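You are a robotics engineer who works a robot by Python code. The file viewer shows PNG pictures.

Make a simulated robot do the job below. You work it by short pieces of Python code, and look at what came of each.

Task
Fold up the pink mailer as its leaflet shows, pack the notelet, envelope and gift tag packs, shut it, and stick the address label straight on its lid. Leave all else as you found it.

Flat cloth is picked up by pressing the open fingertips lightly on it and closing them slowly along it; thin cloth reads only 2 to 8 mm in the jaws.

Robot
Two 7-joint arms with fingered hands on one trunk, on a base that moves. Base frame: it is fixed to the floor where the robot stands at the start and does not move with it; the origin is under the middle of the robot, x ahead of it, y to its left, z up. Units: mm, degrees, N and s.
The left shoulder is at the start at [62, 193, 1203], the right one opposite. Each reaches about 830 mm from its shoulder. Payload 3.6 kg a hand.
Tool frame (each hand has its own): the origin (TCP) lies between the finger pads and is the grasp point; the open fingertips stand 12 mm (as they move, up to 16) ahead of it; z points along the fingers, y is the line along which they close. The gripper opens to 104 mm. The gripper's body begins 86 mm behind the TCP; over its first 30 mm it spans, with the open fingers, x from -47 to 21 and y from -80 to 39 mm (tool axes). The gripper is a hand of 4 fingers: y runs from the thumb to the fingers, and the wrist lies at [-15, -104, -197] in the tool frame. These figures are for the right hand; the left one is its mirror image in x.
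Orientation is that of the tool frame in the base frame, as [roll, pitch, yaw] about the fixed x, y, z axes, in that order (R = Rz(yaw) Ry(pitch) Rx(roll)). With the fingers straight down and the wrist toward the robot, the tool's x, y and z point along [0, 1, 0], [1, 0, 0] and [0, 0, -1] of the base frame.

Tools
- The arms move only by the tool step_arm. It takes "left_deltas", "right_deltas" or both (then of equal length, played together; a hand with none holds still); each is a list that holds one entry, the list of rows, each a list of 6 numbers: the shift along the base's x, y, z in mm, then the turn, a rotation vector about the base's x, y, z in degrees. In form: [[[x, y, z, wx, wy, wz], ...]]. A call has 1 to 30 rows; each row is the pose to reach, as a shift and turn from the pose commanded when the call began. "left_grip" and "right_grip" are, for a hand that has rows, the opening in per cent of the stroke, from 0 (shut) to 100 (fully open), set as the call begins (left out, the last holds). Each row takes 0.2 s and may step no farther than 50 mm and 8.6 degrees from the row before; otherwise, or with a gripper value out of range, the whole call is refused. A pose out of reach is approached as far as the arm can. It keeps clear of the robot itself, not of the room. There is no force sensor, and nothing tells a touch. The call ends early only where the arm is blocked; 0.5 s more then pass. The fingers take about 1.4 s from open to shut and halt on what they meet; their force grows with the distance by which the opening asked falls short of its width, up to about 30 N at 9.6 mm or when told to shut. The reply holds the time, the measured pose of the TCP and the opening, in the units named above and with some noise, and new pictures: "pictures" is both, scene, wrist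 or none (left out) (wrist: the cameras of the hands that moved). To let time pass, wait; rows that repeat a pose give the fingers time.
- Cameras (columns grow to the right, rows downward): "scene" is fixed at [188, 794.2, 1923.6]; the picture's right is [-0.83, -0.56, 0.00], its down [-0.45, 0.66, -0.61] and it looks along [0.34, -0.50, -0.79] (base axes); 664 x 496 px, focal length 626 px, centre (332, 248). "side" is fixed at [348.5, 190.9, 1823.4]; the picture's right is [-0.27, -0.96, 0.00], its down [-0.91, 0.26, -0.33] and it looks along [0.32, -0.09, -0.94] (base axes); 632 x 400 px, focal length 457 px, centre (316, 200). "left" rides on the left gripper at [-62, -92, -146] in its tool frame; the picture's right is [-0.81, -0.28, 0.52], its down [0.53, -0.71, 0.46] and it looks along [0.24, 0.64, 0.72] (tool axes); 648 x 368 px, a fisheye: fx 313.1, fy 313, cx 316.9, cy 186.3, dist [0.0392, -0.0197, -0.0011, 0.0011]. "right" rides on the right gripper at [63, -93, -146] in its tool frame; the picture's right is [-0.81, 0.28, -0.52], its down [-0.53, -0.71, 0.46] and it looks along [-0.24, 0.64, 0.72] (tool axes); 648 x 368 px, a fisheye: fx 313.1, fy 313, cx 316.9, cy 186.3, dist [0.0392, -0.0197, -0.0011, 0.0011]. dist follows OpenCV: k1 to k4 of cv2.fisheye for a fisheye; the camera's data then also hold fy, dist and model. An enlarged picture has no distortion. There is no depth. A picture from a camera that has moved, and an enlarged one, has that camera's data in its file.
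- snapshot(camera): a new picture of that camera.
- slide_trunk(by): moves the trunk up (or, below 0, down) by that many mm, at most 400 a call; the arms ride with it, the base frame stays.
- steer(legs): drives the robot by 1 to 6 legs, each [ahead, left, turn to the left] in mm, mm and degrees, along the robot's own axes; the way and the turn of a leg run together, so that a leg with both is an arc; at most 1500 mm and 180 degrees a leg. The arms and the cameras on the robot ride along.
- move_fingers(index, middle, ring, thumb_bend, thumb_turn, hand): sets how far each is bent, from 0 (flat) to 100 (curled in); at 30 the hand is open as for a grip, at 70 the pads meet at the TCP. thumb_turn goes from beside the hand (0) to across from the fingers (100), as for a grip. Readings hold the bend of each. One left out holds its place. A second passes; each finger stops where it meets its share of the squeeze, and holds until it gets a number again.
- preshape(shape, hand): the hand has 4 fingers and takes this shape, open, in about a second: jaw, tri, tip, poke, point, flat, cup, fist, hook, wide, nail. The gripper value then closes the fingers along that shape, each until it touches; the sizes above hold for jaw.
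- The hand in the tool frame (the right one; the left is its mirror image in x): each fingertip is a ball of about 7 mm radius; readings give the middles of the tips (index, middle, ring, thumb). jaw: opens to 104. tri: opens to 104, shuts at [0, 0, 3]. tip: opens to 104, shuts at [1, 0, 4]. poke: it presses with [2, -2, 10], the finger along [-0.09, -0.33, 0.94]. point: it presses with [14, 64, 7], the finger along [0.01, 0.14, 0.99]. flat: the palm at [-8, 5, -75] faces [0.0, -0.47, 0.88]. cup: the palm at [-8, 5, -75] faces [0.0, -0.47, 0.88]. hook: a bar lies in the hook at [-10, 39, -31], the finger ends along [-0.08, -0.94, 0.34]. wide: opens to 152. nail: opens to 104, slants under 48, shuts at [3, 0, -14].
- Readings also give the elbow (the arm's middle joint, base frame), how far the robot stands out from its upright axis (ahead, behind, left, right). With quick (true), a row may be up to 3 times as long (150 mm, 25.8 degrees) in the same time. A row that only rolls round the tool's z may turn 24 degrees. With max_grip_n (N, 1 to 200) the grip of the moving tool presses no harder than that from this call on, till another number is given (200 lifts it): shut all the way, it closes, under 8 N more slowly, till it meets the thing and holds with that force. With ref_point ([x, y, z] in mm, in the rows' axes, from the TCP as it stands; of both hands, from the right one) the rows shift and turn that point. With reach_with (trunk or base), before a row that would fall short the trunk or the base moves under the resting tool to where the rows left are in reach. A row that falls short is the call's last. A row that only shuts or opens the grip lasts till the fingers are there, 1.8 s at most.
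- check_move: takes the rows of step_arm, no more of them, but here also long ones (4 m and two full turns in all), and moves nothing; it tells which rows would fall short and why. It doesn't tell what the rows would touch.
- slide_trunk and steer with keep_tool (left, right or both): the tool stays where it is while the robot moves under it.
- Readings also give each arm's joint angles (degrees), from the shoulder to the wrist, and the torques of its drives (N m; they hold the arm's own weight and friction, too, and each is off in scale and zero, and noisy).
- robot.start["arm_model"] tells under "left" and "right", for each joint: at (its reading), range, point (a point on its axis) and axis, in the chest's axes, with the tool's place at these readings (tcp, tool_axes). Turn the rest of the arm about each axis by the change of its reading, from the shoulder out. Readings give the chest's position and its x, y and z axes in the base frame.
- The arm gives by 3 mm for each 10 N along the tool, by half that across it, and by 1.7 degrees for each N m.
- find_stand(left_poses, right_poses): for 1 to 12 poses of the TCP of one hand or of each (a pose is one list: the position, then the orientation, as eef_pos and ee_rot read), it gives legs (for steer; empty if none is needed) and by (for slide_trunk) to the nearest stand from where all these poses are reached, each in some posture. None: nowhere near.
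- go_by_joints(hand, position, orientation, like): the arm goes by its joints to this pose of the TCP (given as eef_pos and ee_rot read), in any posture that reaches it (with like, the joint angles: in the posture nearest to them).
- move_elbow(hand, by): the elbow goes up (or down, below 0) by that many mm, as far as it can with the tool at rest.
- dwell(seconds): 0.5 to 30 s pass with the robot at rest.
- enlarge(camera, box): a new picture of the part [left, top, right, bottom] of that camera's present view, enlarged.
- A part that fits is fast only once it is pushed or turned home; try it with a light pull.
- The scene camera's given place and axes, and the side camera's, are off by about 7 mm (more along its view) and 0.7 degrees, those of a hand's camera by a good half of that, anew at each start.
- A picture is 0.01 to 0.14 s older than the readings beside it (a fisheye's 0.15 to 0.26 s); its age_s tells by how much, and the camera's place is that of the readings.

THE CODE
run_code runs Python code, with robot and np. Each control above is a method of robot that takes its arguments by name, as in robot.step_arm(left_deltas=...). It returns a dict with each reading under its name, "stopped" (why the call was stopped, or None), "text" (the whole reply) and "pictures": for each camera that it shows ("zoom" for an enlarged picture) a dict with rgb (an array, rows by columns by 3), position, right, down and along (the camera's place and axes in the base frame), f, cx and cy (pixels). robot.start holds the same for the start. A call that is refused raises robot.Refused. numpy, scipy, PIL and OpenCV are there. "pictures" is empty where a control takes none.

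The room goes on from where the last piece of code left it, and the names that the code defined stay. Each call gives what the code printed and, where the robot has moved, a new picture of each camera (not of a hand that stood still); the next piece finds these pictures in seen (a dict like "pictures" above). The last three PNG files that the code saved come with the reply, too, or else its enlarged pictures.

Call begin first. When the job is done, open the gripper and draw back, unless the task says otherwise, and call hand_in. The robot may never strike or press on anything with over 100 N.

Request:
begin()

```text
The code runs in /workdir/runs/start0.
time_s: 0.0
left_eef_pos: [450.4, 218.5, 1057.8]
left_ee_rot: [180.0, 0.0, 90.0]
left_width: 103.8
left_shape: jaw
left_bend: [30.0, 30.0, 30.0, 30.0, 97.0]
left_fingertips: [[-6.7, 58.5, 3.2], [10.9, 59.0, 4.2], [28.0, 60.8, -0.4], [0.7, -59.4, 1.4]]
left_joint angles: [65.9, 42.9, -15.9, 133.8, 47.7, -114.7, 42.7]
left_joint torques: [8.16, 5.02, 3.79, 0.62, -0.69, 0.75, 0.03]
left_elbow: [233.6, 397.2, 1047.0]
right_eef_pos: [456.7, -163.7, 1001.6]
right_ee_rot: [-179.9, 0.0, 90.1]
right_width: 103.5
right_shape: jaw
right_bend: [30.0, 30.0, 30.0, 30.0, 97.0]
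right_fingertips: [[5.8, 57.4, 2.5], [-11.1, 58.7, 3.9], [-27.0, 58.3, -0.3], [0.6, -58.7, 1.9]]
right_joint angles: [58.5, 30.9, -21.8, 133.8, 29.9, -114.5, 40.1]
right_joint torques: [10.94, 2.85, 4.87, 3.17, -0.28, 0.47, 0.06]
right_elbow: [237.7, -342.6, 992.4]
trunk travel left (down, up): [-435.0, 102.0]
robot x, y, heading: [2.6, -0.1, -0.2]
stands out: [532.0, 260.0, 475.0, 416.0]
chest position: [43.5, -0.4, 1212.2]
chest axes: [[0.9062, 0.0, -0.4228], [0.0, 1.0, 0.0], [0.4228, 0.0, 0.9062]]
at 0 s; pictures: scene, right, left, side
```

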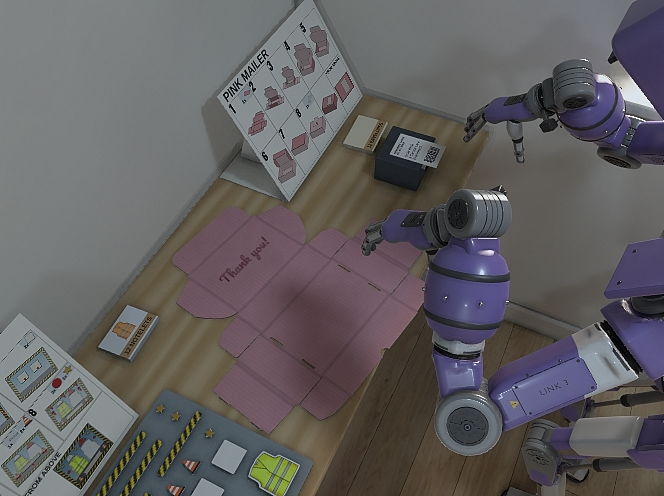

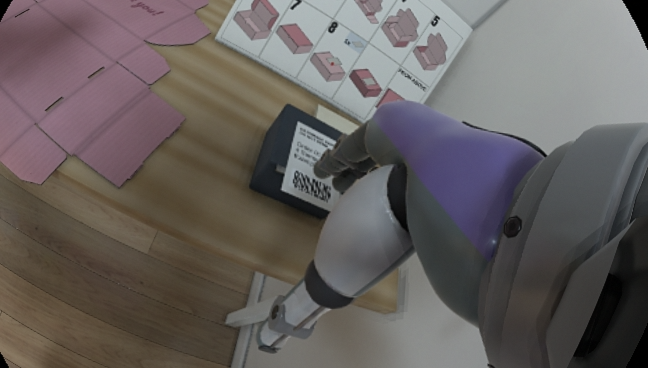

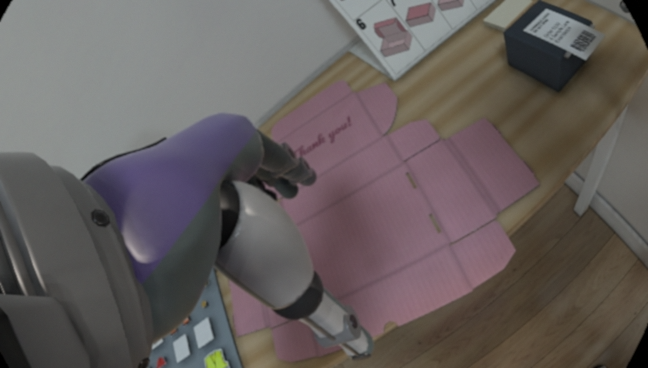

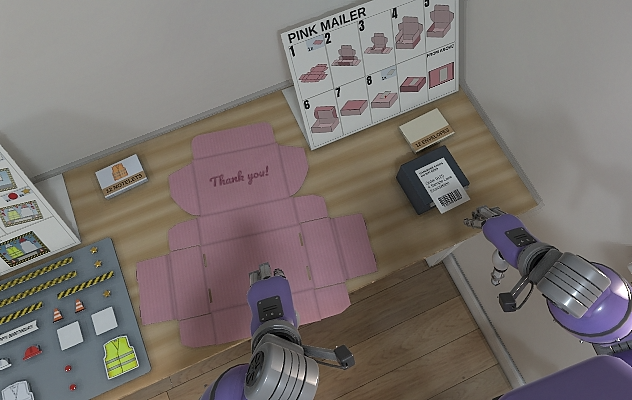

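```python
from PIL import Image
import numpy as np, cv2
def save(p,name,scale=1):
    im=Image.fromarray(p['rgb'] if isinstance(p,dict) else p)
    if scale!=1: im=im.resize((int(im.width*scale),int(im.height*scale)),Image.LANCZOS)
    im.save(name)
r=robot.enlarge(camera='side',box=[275,0,470,155]); save(r['pictures']['zoom'],'a.png')
print({k:v for k,v in r['pictures']['zoom'].items() if k!='rgb'}, r['pictures']['zoom']['rgb'].shape)
r=robot.enlarge(camera='scene',box=[205,0,375,205]); save(r['pictures']['zoom'],'b.png')
r=robot.enlarge(camera='side',box=[120,110,400,360]); save(r['pictures']['zoom'],'c.png')
print(robot.start.keys())
print(robot.start['arm_model'])
```

```text
{'position': array([ 348.5,  190.9, 1823.4]), 'right': array([-0.2733, -0.9619,  0.    ]), 'down': array([-0.9072,  0.2578, -0.3325]), 'along': array([ 0.3199, -0.0909, -0.9431]), 'f': 1178.8, 'cx': 170.2, 'cy': 516.1, 'age_s': 0.134} (400, 632, 3)
dict_keys(['stopped', 'text', 'time_s', 'left_eef_pos', 'left_ee_rot', 'left_width', 'left_shape', 'left_bend', 'left_fingertips', 'left_joint angles', 'left_joint torques', 'left_elbow', 'right_eef_pos', 'right_ee_rot', 'right_width', 'right_shape', 'right_bend', 'right_fingertips', 'right_joint angles', 'right_joint torques', 'right_elbow', 'trunk travel left (down, up)', 'robot x, y, heading', 'stands out', 'chest position', 'chest axes', 'pictures', 'arm_model'])
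{'left': {'at': [65.85, 42.88, -15.87, 133.78, 47.66, -114.74, 42.67], 'range': [[-66.0, 170.0], [-23.0, 147.0], [-147.0, 147.0], [2.0, 144.0], [-164.0, 164.0], [-115.0, 115.0], [-172.0, 172.0]], 'point': [[20.0, 124.6, 0.0], [20.0, 192.6, 0.0], [82.6, 256.3, -28.1], [245.0, 399.1, -70.2], [265.3, 352.6, 12.2], [254.4, 232.1, 166.1], [302.9, 232.1, 140.3]], 'axis': [[0.0, -1.0, 0.0], [0.4091, 0.0, 0.9125], [-0.6687, -0.6805, 0.2998], [0.4853, -0.7048, -0.5173], [0.0559, 0.6155, -0.7861], [-0.3181, -0.7353, -0.5984], [-0.883, 0.0, 0.4695]], 'slides': [False, False, False, False, False, False, False], 'tcp': [432.4, 217.1, 31.5], 'tool_axes': [[-0.0001, 1.0, -0.0001], [0.9063, 0.0001, 0.4226], [0.4226, -0.0001, -0.9063]]}, 'right': {'at': [58.53, 30.91, -21.84, 133.81, 29.88, -114.5, 40.08], 'range': [[-66.0, 170.0], [-23.0, 147.0], [-147.0, 147.0], [2.0, 144.0], [-164.0, 164.0], [-115.0, 115.0], [-172.0, 172.0]], 'point': [[20.0, -124.6, 0.0], [20.0, -192.6, 0.0], [88.5, -240.7, -41.9], [267.2, -343.6, -119.6], [292.1, -293.9, -40.4], [284.3, -179.2, 118.1], [332.9, -179.2, 92.3]], 'axis': [[0.0, -1.0, 0.0], [-0.522, 0.0, -0.8529], [0.7318, -0.5136, -0.4479], [-0.2125, -0.7964, 0.5662], [-0.0394, 0.5859, 0.8094], [0.3021, -0.7652, 0.5686], [0.8831, 0.0, -0.4692]], 'slides': [False, False, False, False, False, False, False], 'tcp': [462.4, -164.2, -16.5], 'tool_axes': [[0.0, 1.0, 0.0], [0.9062, 0.0, 0.4228], [0.4228, 0.0, -0.9062]]}}
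at 0 s; pictures: a.png, b.png, c.png
```

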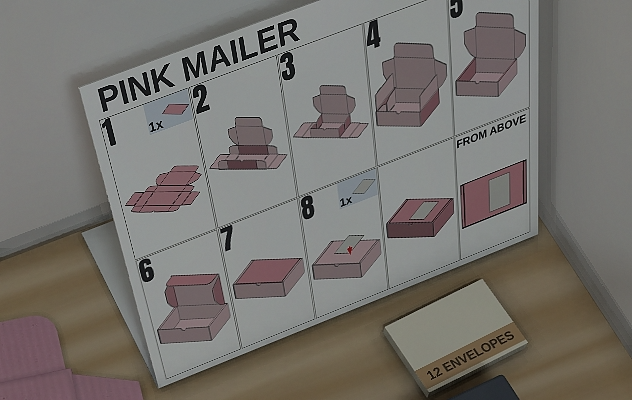

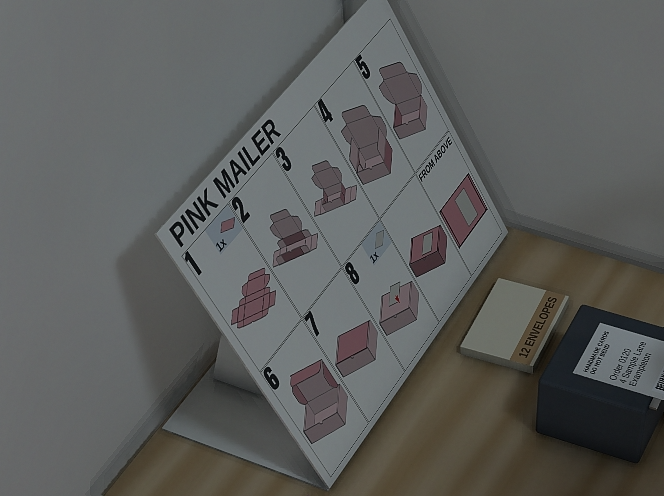

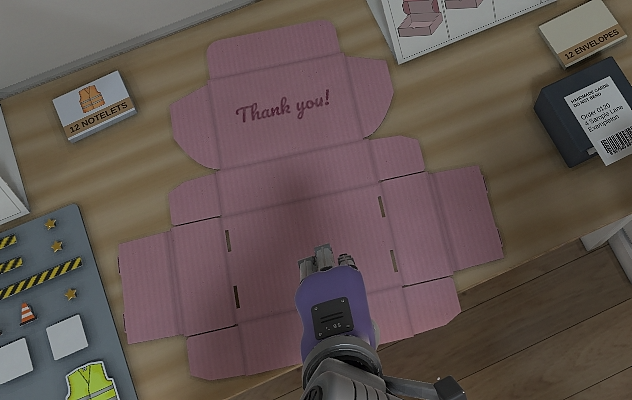

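```python
def zoom(cam,box,name,scale=1,gain=1.0):
    r=robot.enlarge(camera=cam,box=box); p=r['pictures']['zoom']
    a=np.clip(p['rgb'].astype(float)*gain,0,255).astype(np.uint8)
    save(a,name,scale); return p
zoom('side',[285,25,395,95],'a.png',2,1.6)
zoom('side',[360,0,465,66],'b.png',2,1.6)
zoom('side',[300,75,405,141],'c.png',2,1.6)
```

```text
at 0 s; pictures: a.png, b.png, c.png
```

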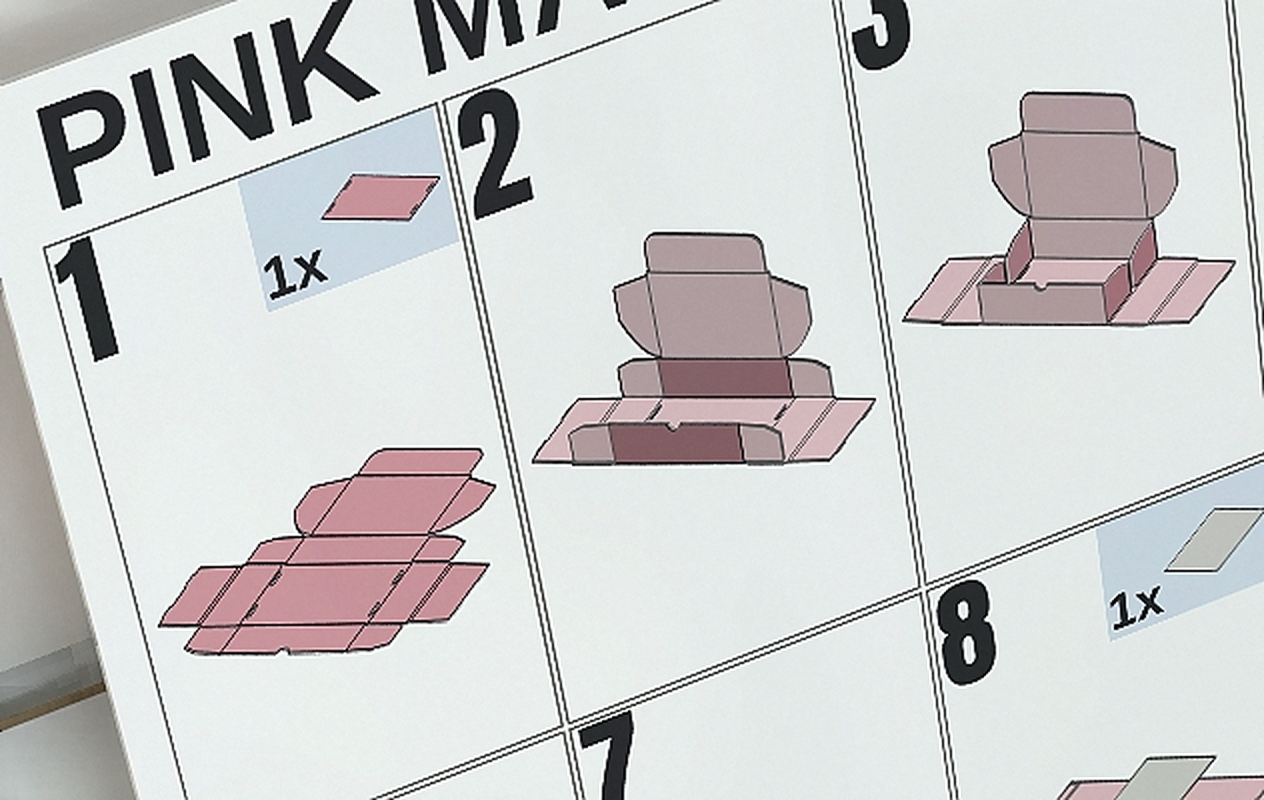

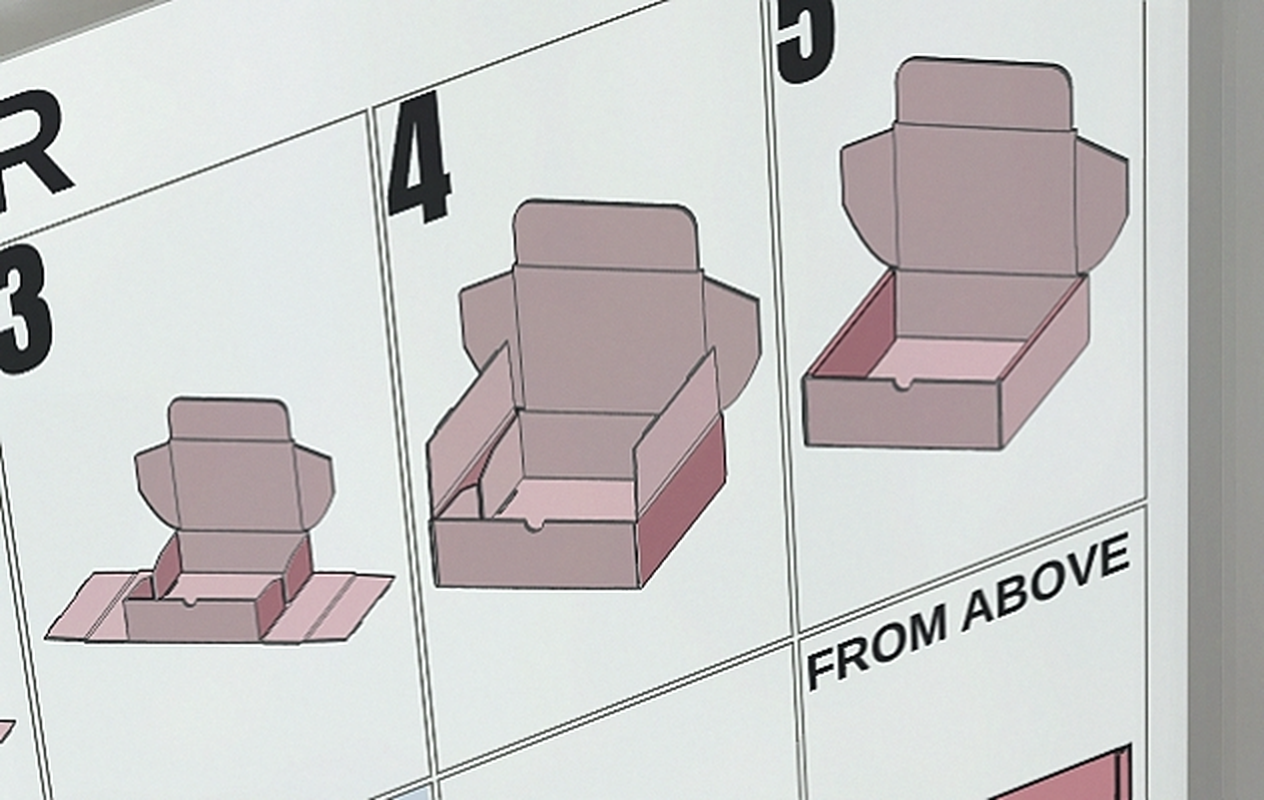

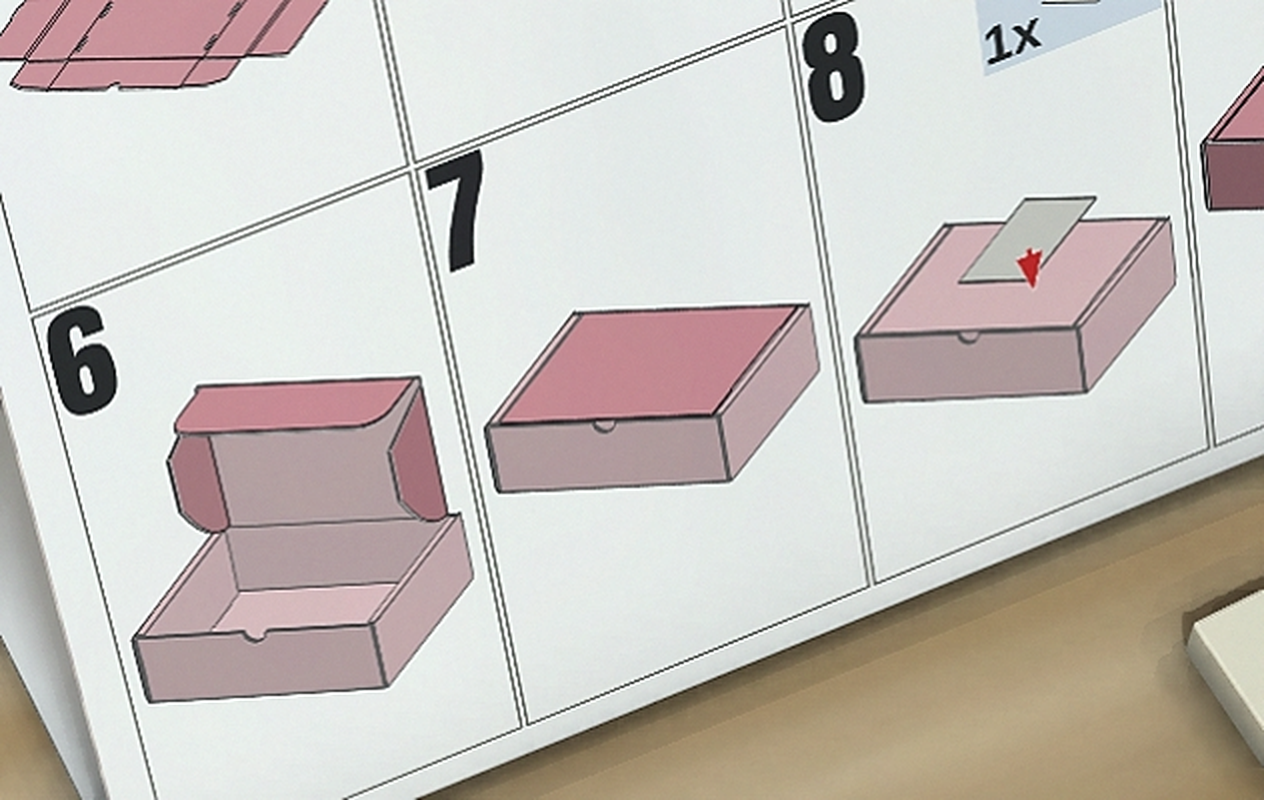

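```python
zoom('side',[385,40,470,105],'a.png',2,1.6)
zoom('side',[0,120,220,400],'b.png',2,1.5)
zoom('scene',[0,280,330,496],'c.png',2,1.5)
```

```text
at 0 s; pictures: a.png, b.png, c.png
```

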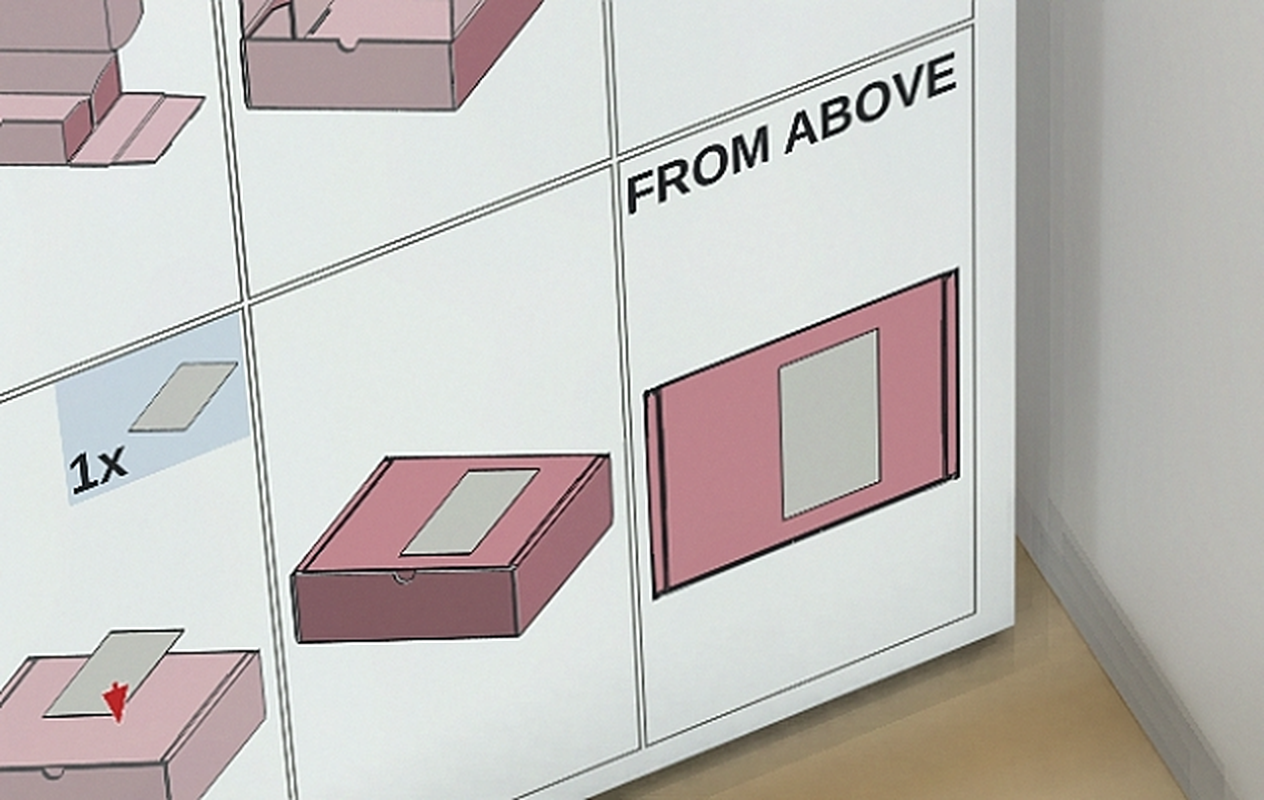

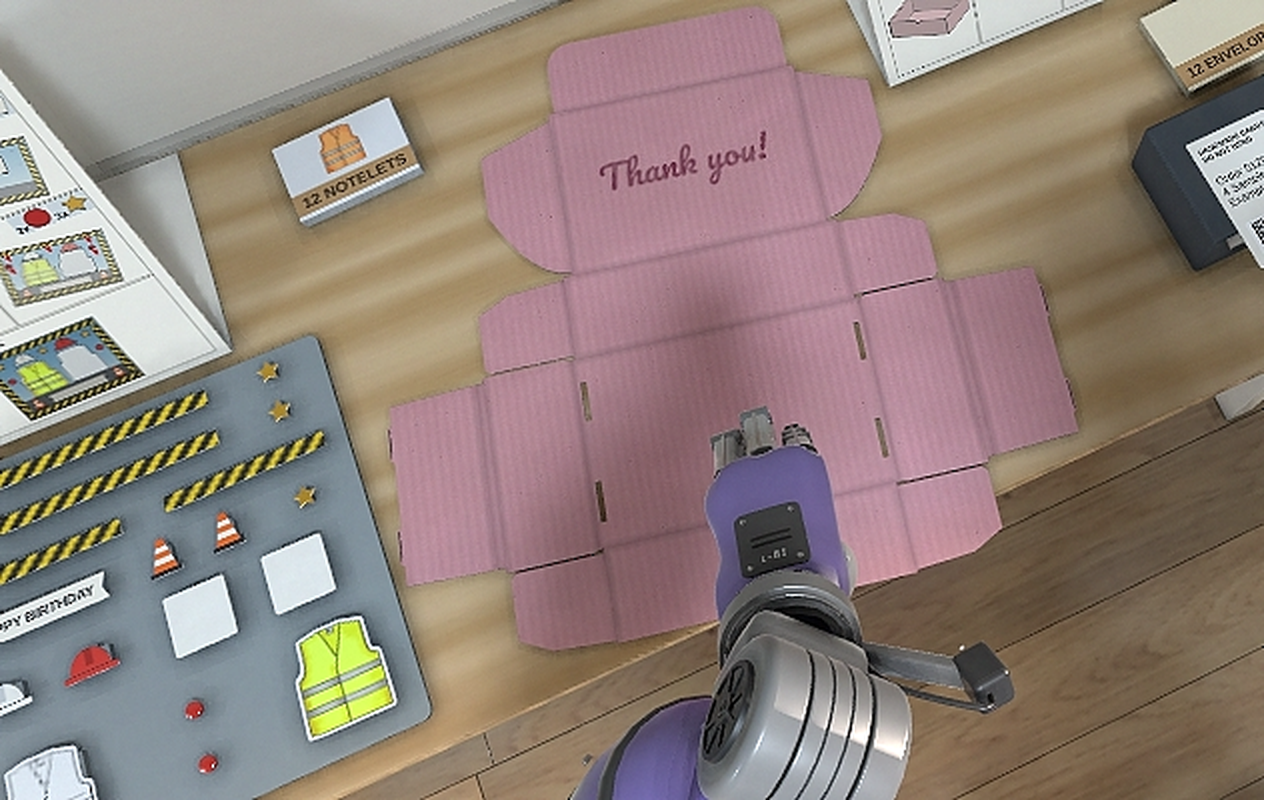

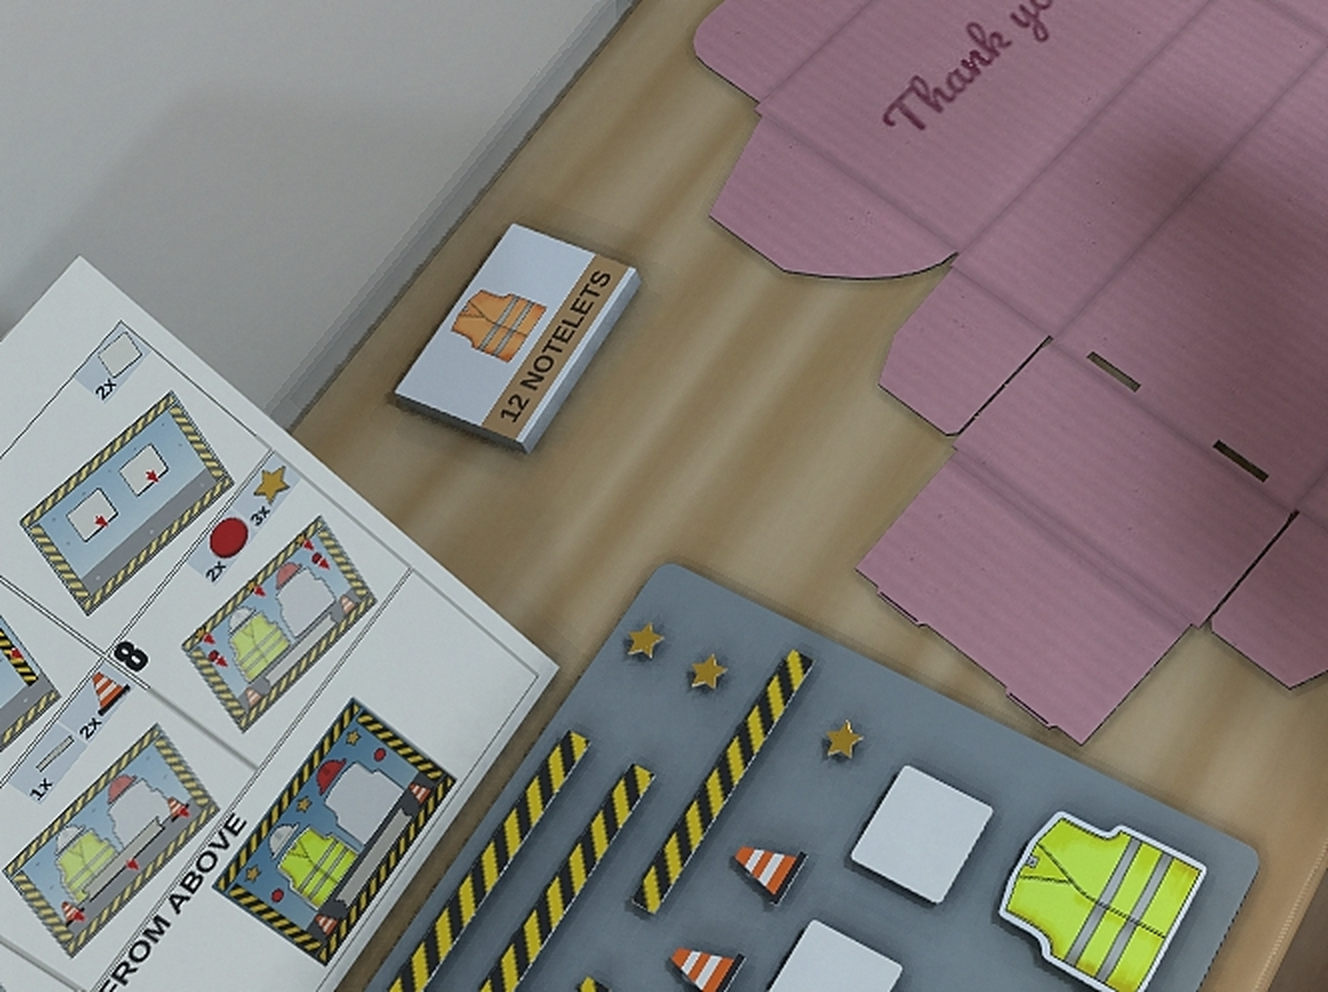

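```python
zoom('side',[385,95,545,235],'a.png',2,1.5)
zoom('scene',[330,90,490,210],'b.png',2,1.5)
zoom('right',[220,60,420,260],'c.png',2,1.5)
```

```text
at 0 s; pictures: a.png, b.png, c.png
```

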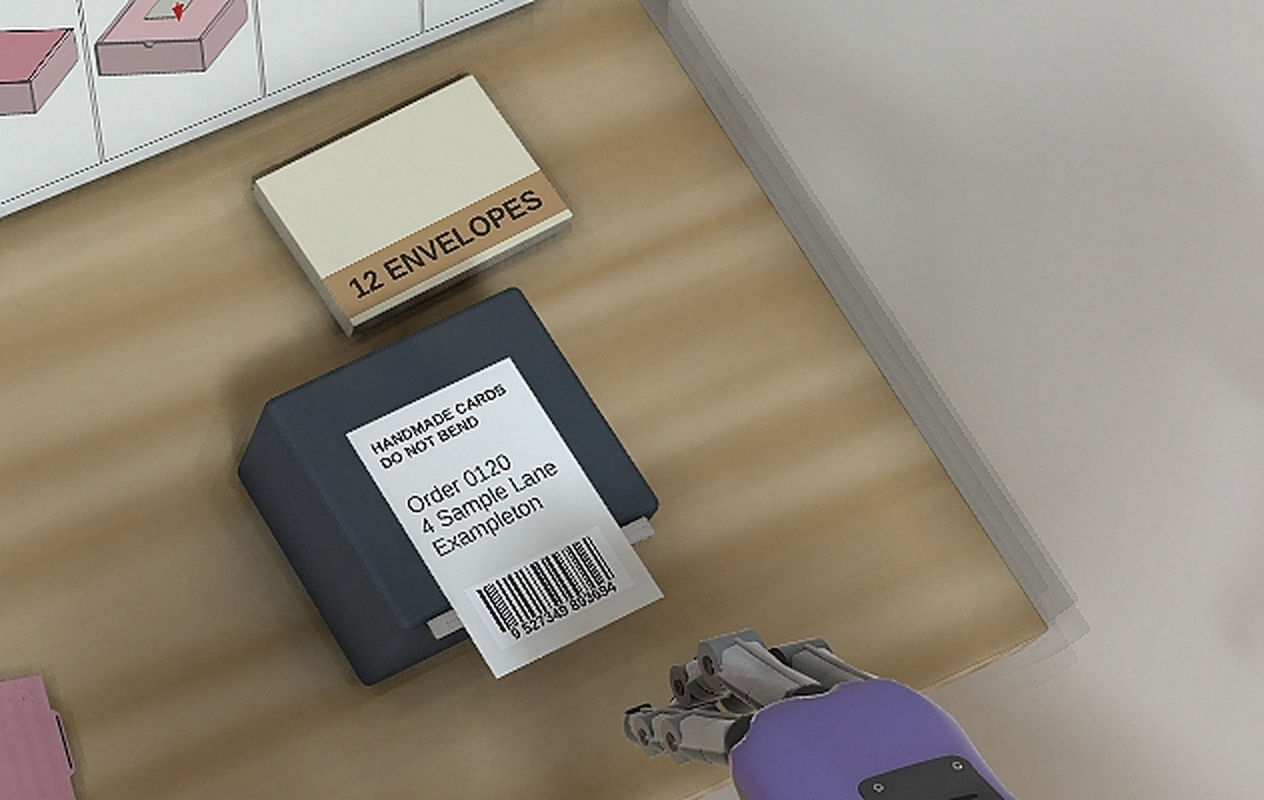

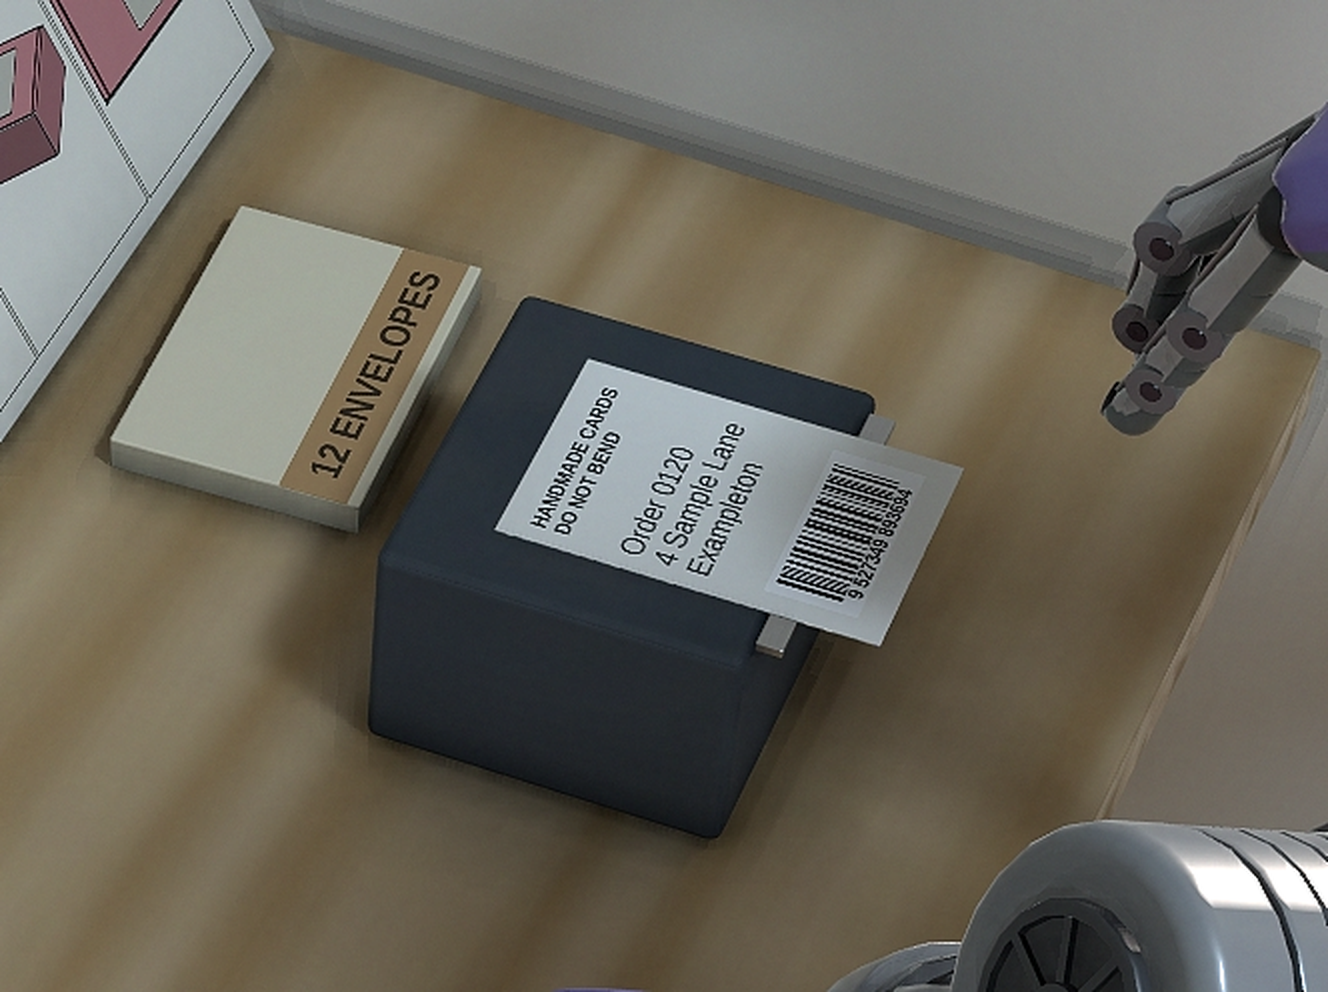

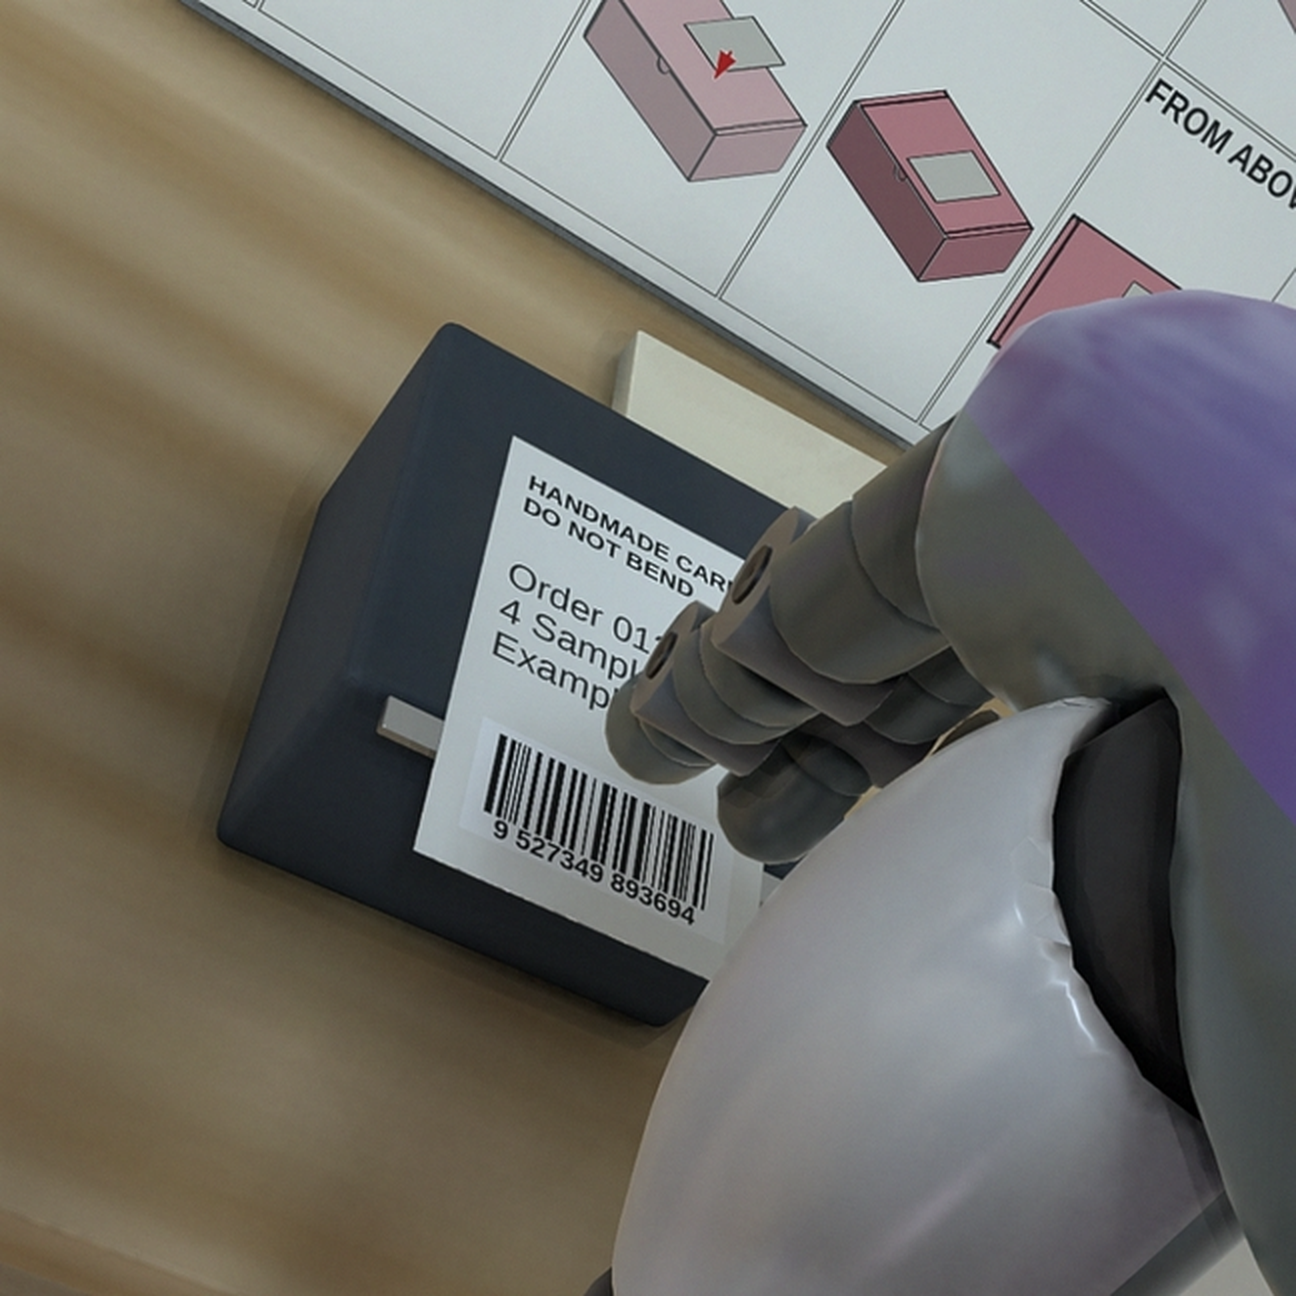

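```python
from scipy.spatial.transform import Rotation as Rot
S0=robot.start['pictures']
for k,p in S0.items(): print(k,{a:b for a,b in p.items() if a!='rgb'})
def ray(p,u,v):
    if 'dist' in p and p.get('dist') is not None and p.get('model','')!='pinhole':
        K=np.array([[p['f'],0,p['cx']],[0,p.get('fy',p['f']),p['cy']],[0,0,1.]])
        xy=cv2.fisheye.undistortPoints(np.array([[[u,v]]],float),K,np.array(p['dist'],float))[0,0]
    else: xy=[(u-p['cx'])/p['f'],(v-p['cy'])/p['f']]
    d=xy[0]*np.array(p['right'])+xy[1]*np.array(p['down'])+np.array(p['along'])
    return np.array(p['position'],float),d/np.linalg.norm(d)
def onz(p,u,v,z):
    o,d=ray(p,u,v); return o+d*(z-o[2])/d[2]
def tri(*obs):
    A=np.zeros((3,3));b=np.zeros(3);R=[]
    for p,u,v in obs:
        o,d=ray(p,u,v);M=np.eye(3)-np.outer(d,d);A+=M;b+=M@o;R.append((M,o))
    X=np.linalg.solve(A,b)
    return X,[float(np.linalg.norm(M@(X-o))) for M,o in R]
def proj(p,X):
    X=np.atleast_2d(X)-np.array(p['position'])
    c=np.stack([X@np.array(p['right']),X@np.array(p['down']),X@np.array(p['along'])],1)
    if 'dist' in p and p.get('dist') is not None:
        r=np.hypot(c[:,0],c[:,1]);th=np.arctan2(r,c[:,2]);k=p['dist']
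        td=th*(1+k[0]*th**2+k[1]*th**4+k[2]*th**6+k[3]*th**8)
        s=td/np.maximum(r,1e-9)
        return np.stack([p['cx']+p['f']*c[:,0]*s,p['cy']+p.get('fy',p['f'])*c[:,1]*s],1)
    return np.stack([p['cx']+p['f']*c[:,0]/c[:,2],p['cy']+p['f']*c[:,1]/c[:,2]],1)
np.set_printoptions(precision=1,suppress=True,linewidth=160)
pa=zoom('side',[125,115,390,355],'a.png',2,1.5)
pb=zoom('scene',[160,195,440,440],'b.png',2,1.5)
```

```text
scene {'position': array([ 188. ,  794.2, 1923.6]), 'right': array([-0.8255, -0.5644,  0.    ]), 'down': array([-0.4483,  0.6557, -0.6075]), 'along': array([ 0.3429, -0.5015, -0.7943]), 'f': 625.6, 'cx': 332.0, 'cy': 248.0, 'age_s': 0.118}
right {'position': array([ 365.1, -101. , 1146. ]), 'right': array([ 0.2765, -0.8103,  0.5166]), 'down': array([-0.7136, -0.5332, -0.4544]), 'along': array([ 0.6437, -0.243 , -0.7256]), 'f': 313.1, 'cx': 316.9, 'cy': 186.3, 'fy': 313.0, 'dist': array([ 0.0392, -0.0197, -0.0011,  0.0011]), 'model': 'fisheye', 'age_s': 0.183}
left {'position': array([ 357.3,  155.4, 1203.7]), 'right': array([-0.2747, -0.8103, -0.5176]), 'down': array([-0.7133,  0.5328, -0.4553]), 'along': array([ 0.6447,  0.2442, -0.7244]), 'f': 313.1, 'cx': 316.9, 'cy': 186.3, 'fy': 313.0, 'dist': array([ 0.0392, -0.0197, -0.0011,  0.0011]), 'model': 'fisheye', 'age_s': 0.181}
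side {'position': array([ 348.5,  190.9, 1823.4]), 'right': array([-0.2733, -0.9619,  0.    ]), 'down': array([-0.9072,  0.2578, -0.3325]), 'along': array([ 0.3199, -0.0909, -0.9431]), 'f': 456.8, 'cx': 316.0, 'cy': 200.0, 'age_s': 0.134}
at 0 s; pictures: a.png, b.png
```

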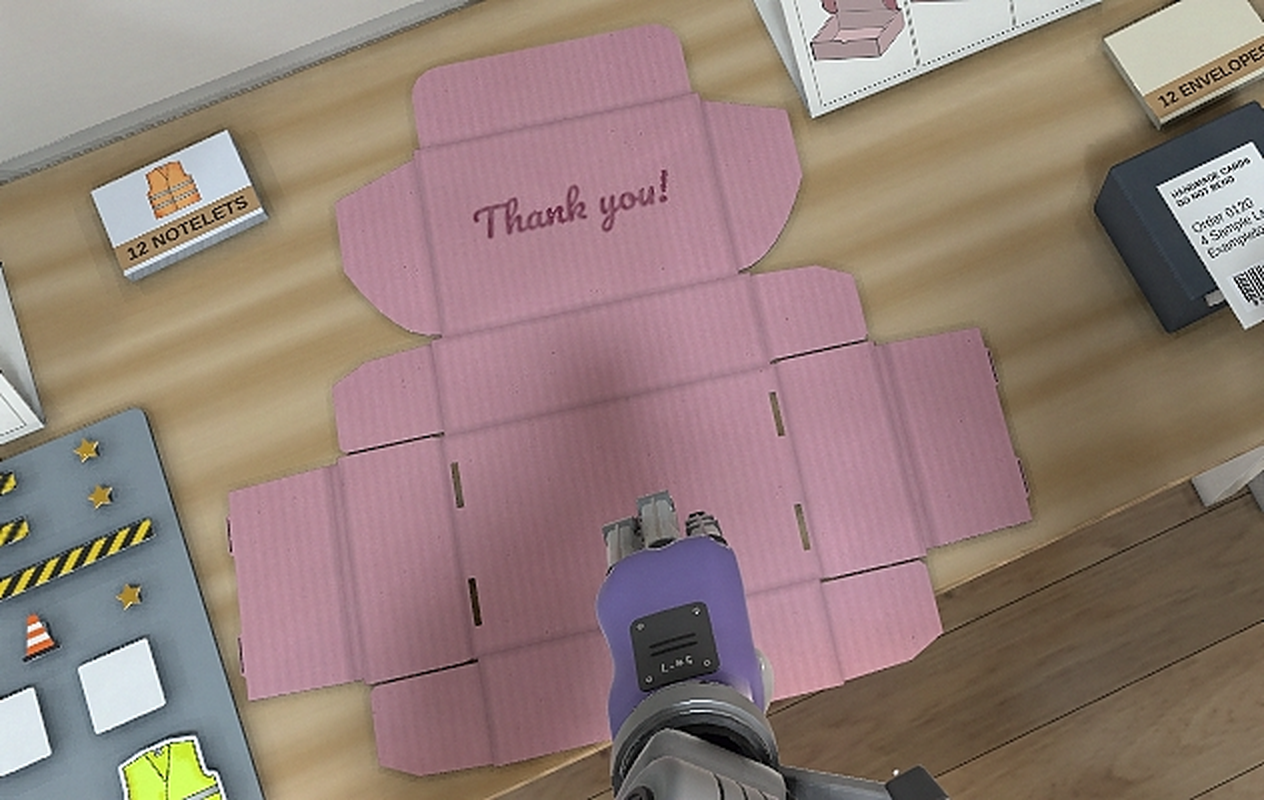

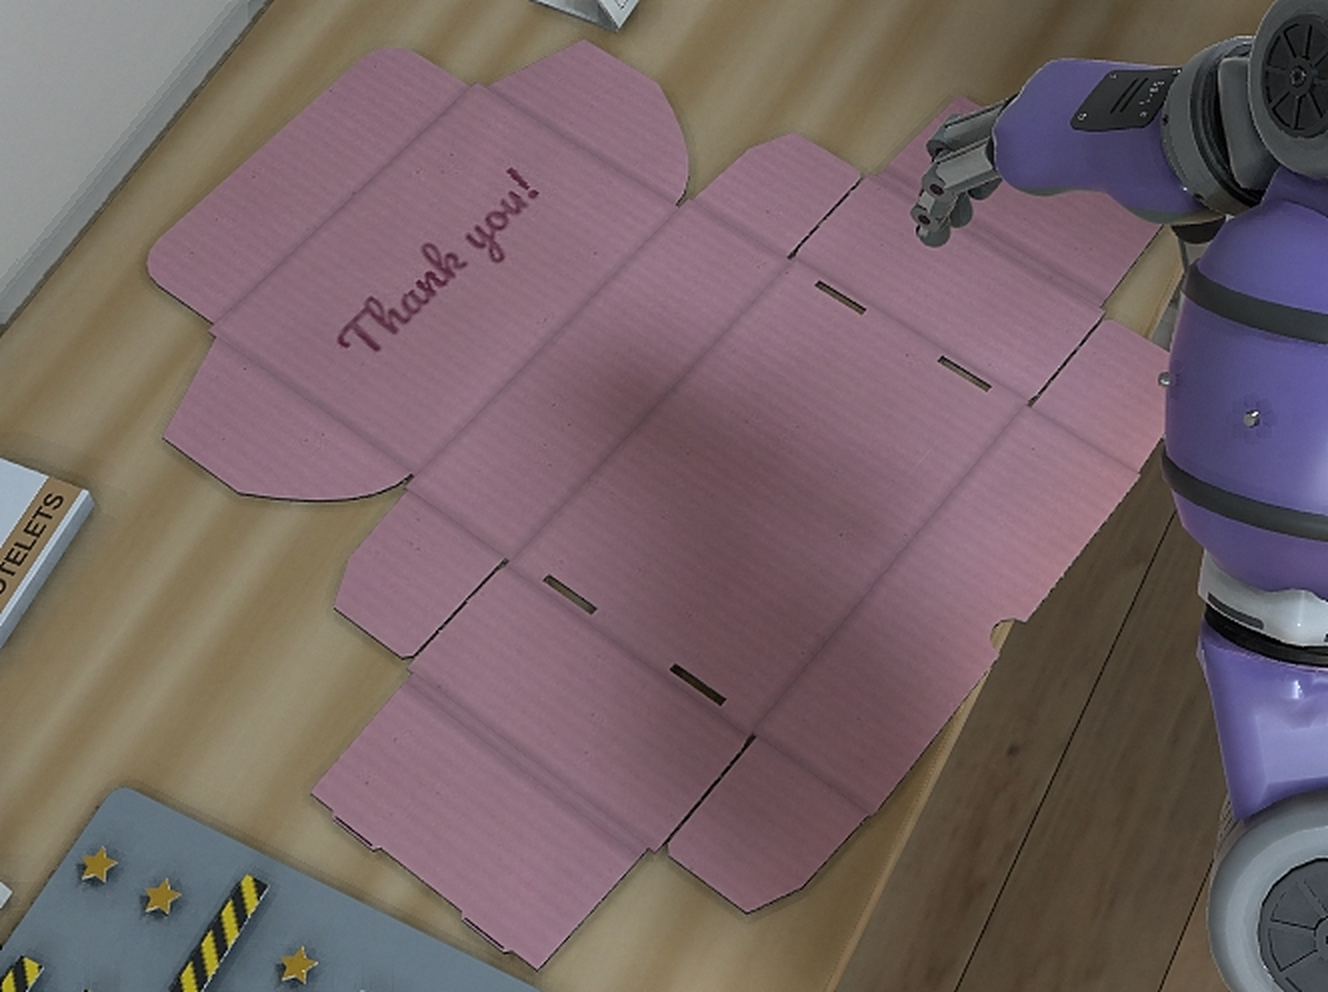

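```python
pairs={'BL':((443,434),(506,562)),'BR':((772,362),(791,258)),'FL':((478,660),(753,737)),'FR':((821,580),(1031,404)),
'Lin_back':((229,492),(311,795)),'Lin_front':((249,700),(538,970)),'lidLtip':((336,202),(163,438)),'lidRtip':((787,110),(585,40)),
'hingeL':((440,336),(411,477)),'hingeR':((741,271),(679,205)),'lidfrontL':((414,152),(210,331)),'lidfrontR':((699,93),(484,85)),'leaflet':((812,117),(618,30))}
for k,(a,b) in pairs.items():
    X,e=tri((pa,a[0]/2,a[1]/2),(pb,b[0]/2,b[1]/2));print(k,X,np.round(e,1))
```

```text
BL [647.8 368.1 847.5] [0.2 0.2]
BR [631.7 148.  861.6] [0.2 0.2]
FL [498.4 375.2 844.6] [1.1 1.1]
FR [483.9 155.2 861.2] [2.4 2.4]
Lin_back [649.6 511.3 840. ] [0.2 0.2]
Lin_front [513.9 518.1 841. ] [1.3 1.3]
lidLtip [833.1 408.6 845.2] [1.8 1.8]
lidRtip [806.8  90.7 865. ] [2.4 2.4]
hingeL [715.3 357.2 848.1] [1. 1.]
hingeR [700.5 151.4 859.5] [0.6 0.6]
lidfrontL [854.  348.8 850.3] [2.6 2.6]
lidfrontR [836.2 145.9 861.9] [0.9 0.9]
leaflet [795.6  75.5 866.8] [2. 2.]
at 0 s; pictures: none, as the robot has not moved
```

```python
from scipy.spatial.transform import Slerp
ST={'r':robot.start}
def upd(r):
    if 'left_eef_pos' in r: ST['r']=r
    return r
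def meas(h):
    r=ST['r']; return np.array(r[h+'_eef_pos'],float),Rot.from_euler('xyz',r[h+'_ee_rot'],degrees=True)
CMD={h:meas(h) for h in('left','right')}
def sync(h=None):
    for k in ([h] if h else ['left','right']): CMD[k]=meas(k)
DOWN=Rot.from_euler('xyz',[180,0,90],degrees=True)
def Rx(a): return Rot.from_euler('x',a,degrees=True)
def Ry(a): return Rot.from_euler('y',a,degrees=True)
def Rz(a): return Rot.from_euler('z',a,degrees=True)
def _seg(a,b,n):
    s=Slerp([0,1],Rot.concatenate([a[1],b[1]]))
    return [(a[0]+(b[0]-a[0])*t,s(t)) for t in np.arange(1,n+1)/n]
def _norm(h,wps):
    out=[];cur=CMD[h]
    for w in wps:
        p=cur[0] if w[0] is None else np.array(w[0],float); R=cur[1] if w[1] is None else w[1]
        cur=(p,R);out.append(cur)
    return out
def plan(L=None,R=None,step=25,ang=6):
    W={h:_norm(h,w) for h,w in(('left',L),('right',R)) if w}
    m=max(len(w) for w in W.values())
    for h in W: W[h]=W[h]+[W[h][-1]]*(m-len(W[h]))
    P={h:[] for h in W};cur={h:CMD[h] for h in W}
    for i in range(m):
        n=1
        for h in W:
            d=np.linalg.norm(W[h][i][0]-cur[h][0]);a=np.degrees((W[h][i][1]*cur[h][1].inv()).magnitude())
            n=max(n,int(np.ceil(d/step-1e-6)),int(np.ceil(a/ang-1e-6)))
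        for h in W: P[h]+=_seg(cur[h],W[h][i],n);cur[h]=W[h][i]
    return P
def rows(h,ps):
    p0,R0=CMD[h]
    return [[float(x) for x in list(p-p0)+list(np.degrees((R*R0.inv()).as_rotvec()))] for p,R in ps]
def move(L=None,R=None,step=25,ang=6,lg=None,rg=None,quiet=False,**kw):
    P=plan(L,R,step,ang);n=len(next(iter(P.values())));ok=True
    for i in range(0,n,30):
        a=dict(kw)
        for h in P: a[h+'_deltas']=[rows(h,P[h][i:i+30])]
        if lg is not None: a['left_grip']=lg
        if rg is not None: a['right_grip']=rg
        r=upd(robot.step_arm(**a))
        for h in P: CMD[h]=P[h][i:i+30][-1]
        if r['stopped']:
            print('STOPPED:',r['stopped']);ok=False
            for h in P: print(h,'wanted',CMD[h][0],'at',meas(h)[0]); sync(h)
            break
    if not quiet:
        for h in P:
            p,Rm=meas(h);print(h,p,'err',p-CMD[h][0],'rot err',np.degrees((Rm*CMD[h][1].inv()).as_rotvec()),'w',r[h+'_width'])
    return ok
def check(L=None,R=None):
    W={h:_norm(h,w) for h,w in(('left',L),('right',R)) if w}
    r=robot.check_move(**{h+'_deltas':[rows(h,W[h])] for h in W});print(r['text']);return r
def snap(cam,name=None,scale=1,gain=1.3):
    p=robot.snapshot(camera=cam)['pictures'][cam]
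    if name: save(np.clip(p['rgb']*float(gain),0,255).astype(np.uint8),name,scale)
    return p
check(L=[([430,520,1150],Rz(50)*DOWN)])
```

```text
every row is in reach
left fingertips at the last pose, as now bent (base frame): [[471.0, 559.0, 1147.0], [458.0, 571.0, 1146.0], [446.0, 583.0, 1150.0], [391.0, 473.0, 1148.0]]
at 0 s; pictures: scene, side
```

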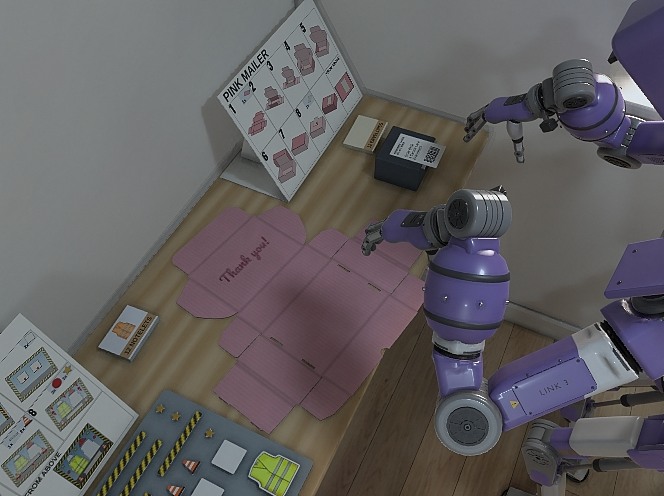

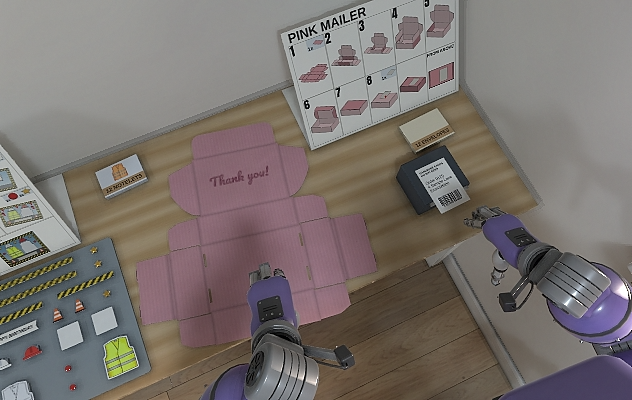

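```python
move(L=[([430,520,1150],Rz(50)*DOWN)],step=35)
p=snap('left','a.png',2)
```

```text
left [ 429.9  519.4 1148.4] err [-0.1 -0.6 -1.6] rot err [-0.4  0.2  0.1] w 103.8
at 2 s; pictures: scene, left, side, a.png
```

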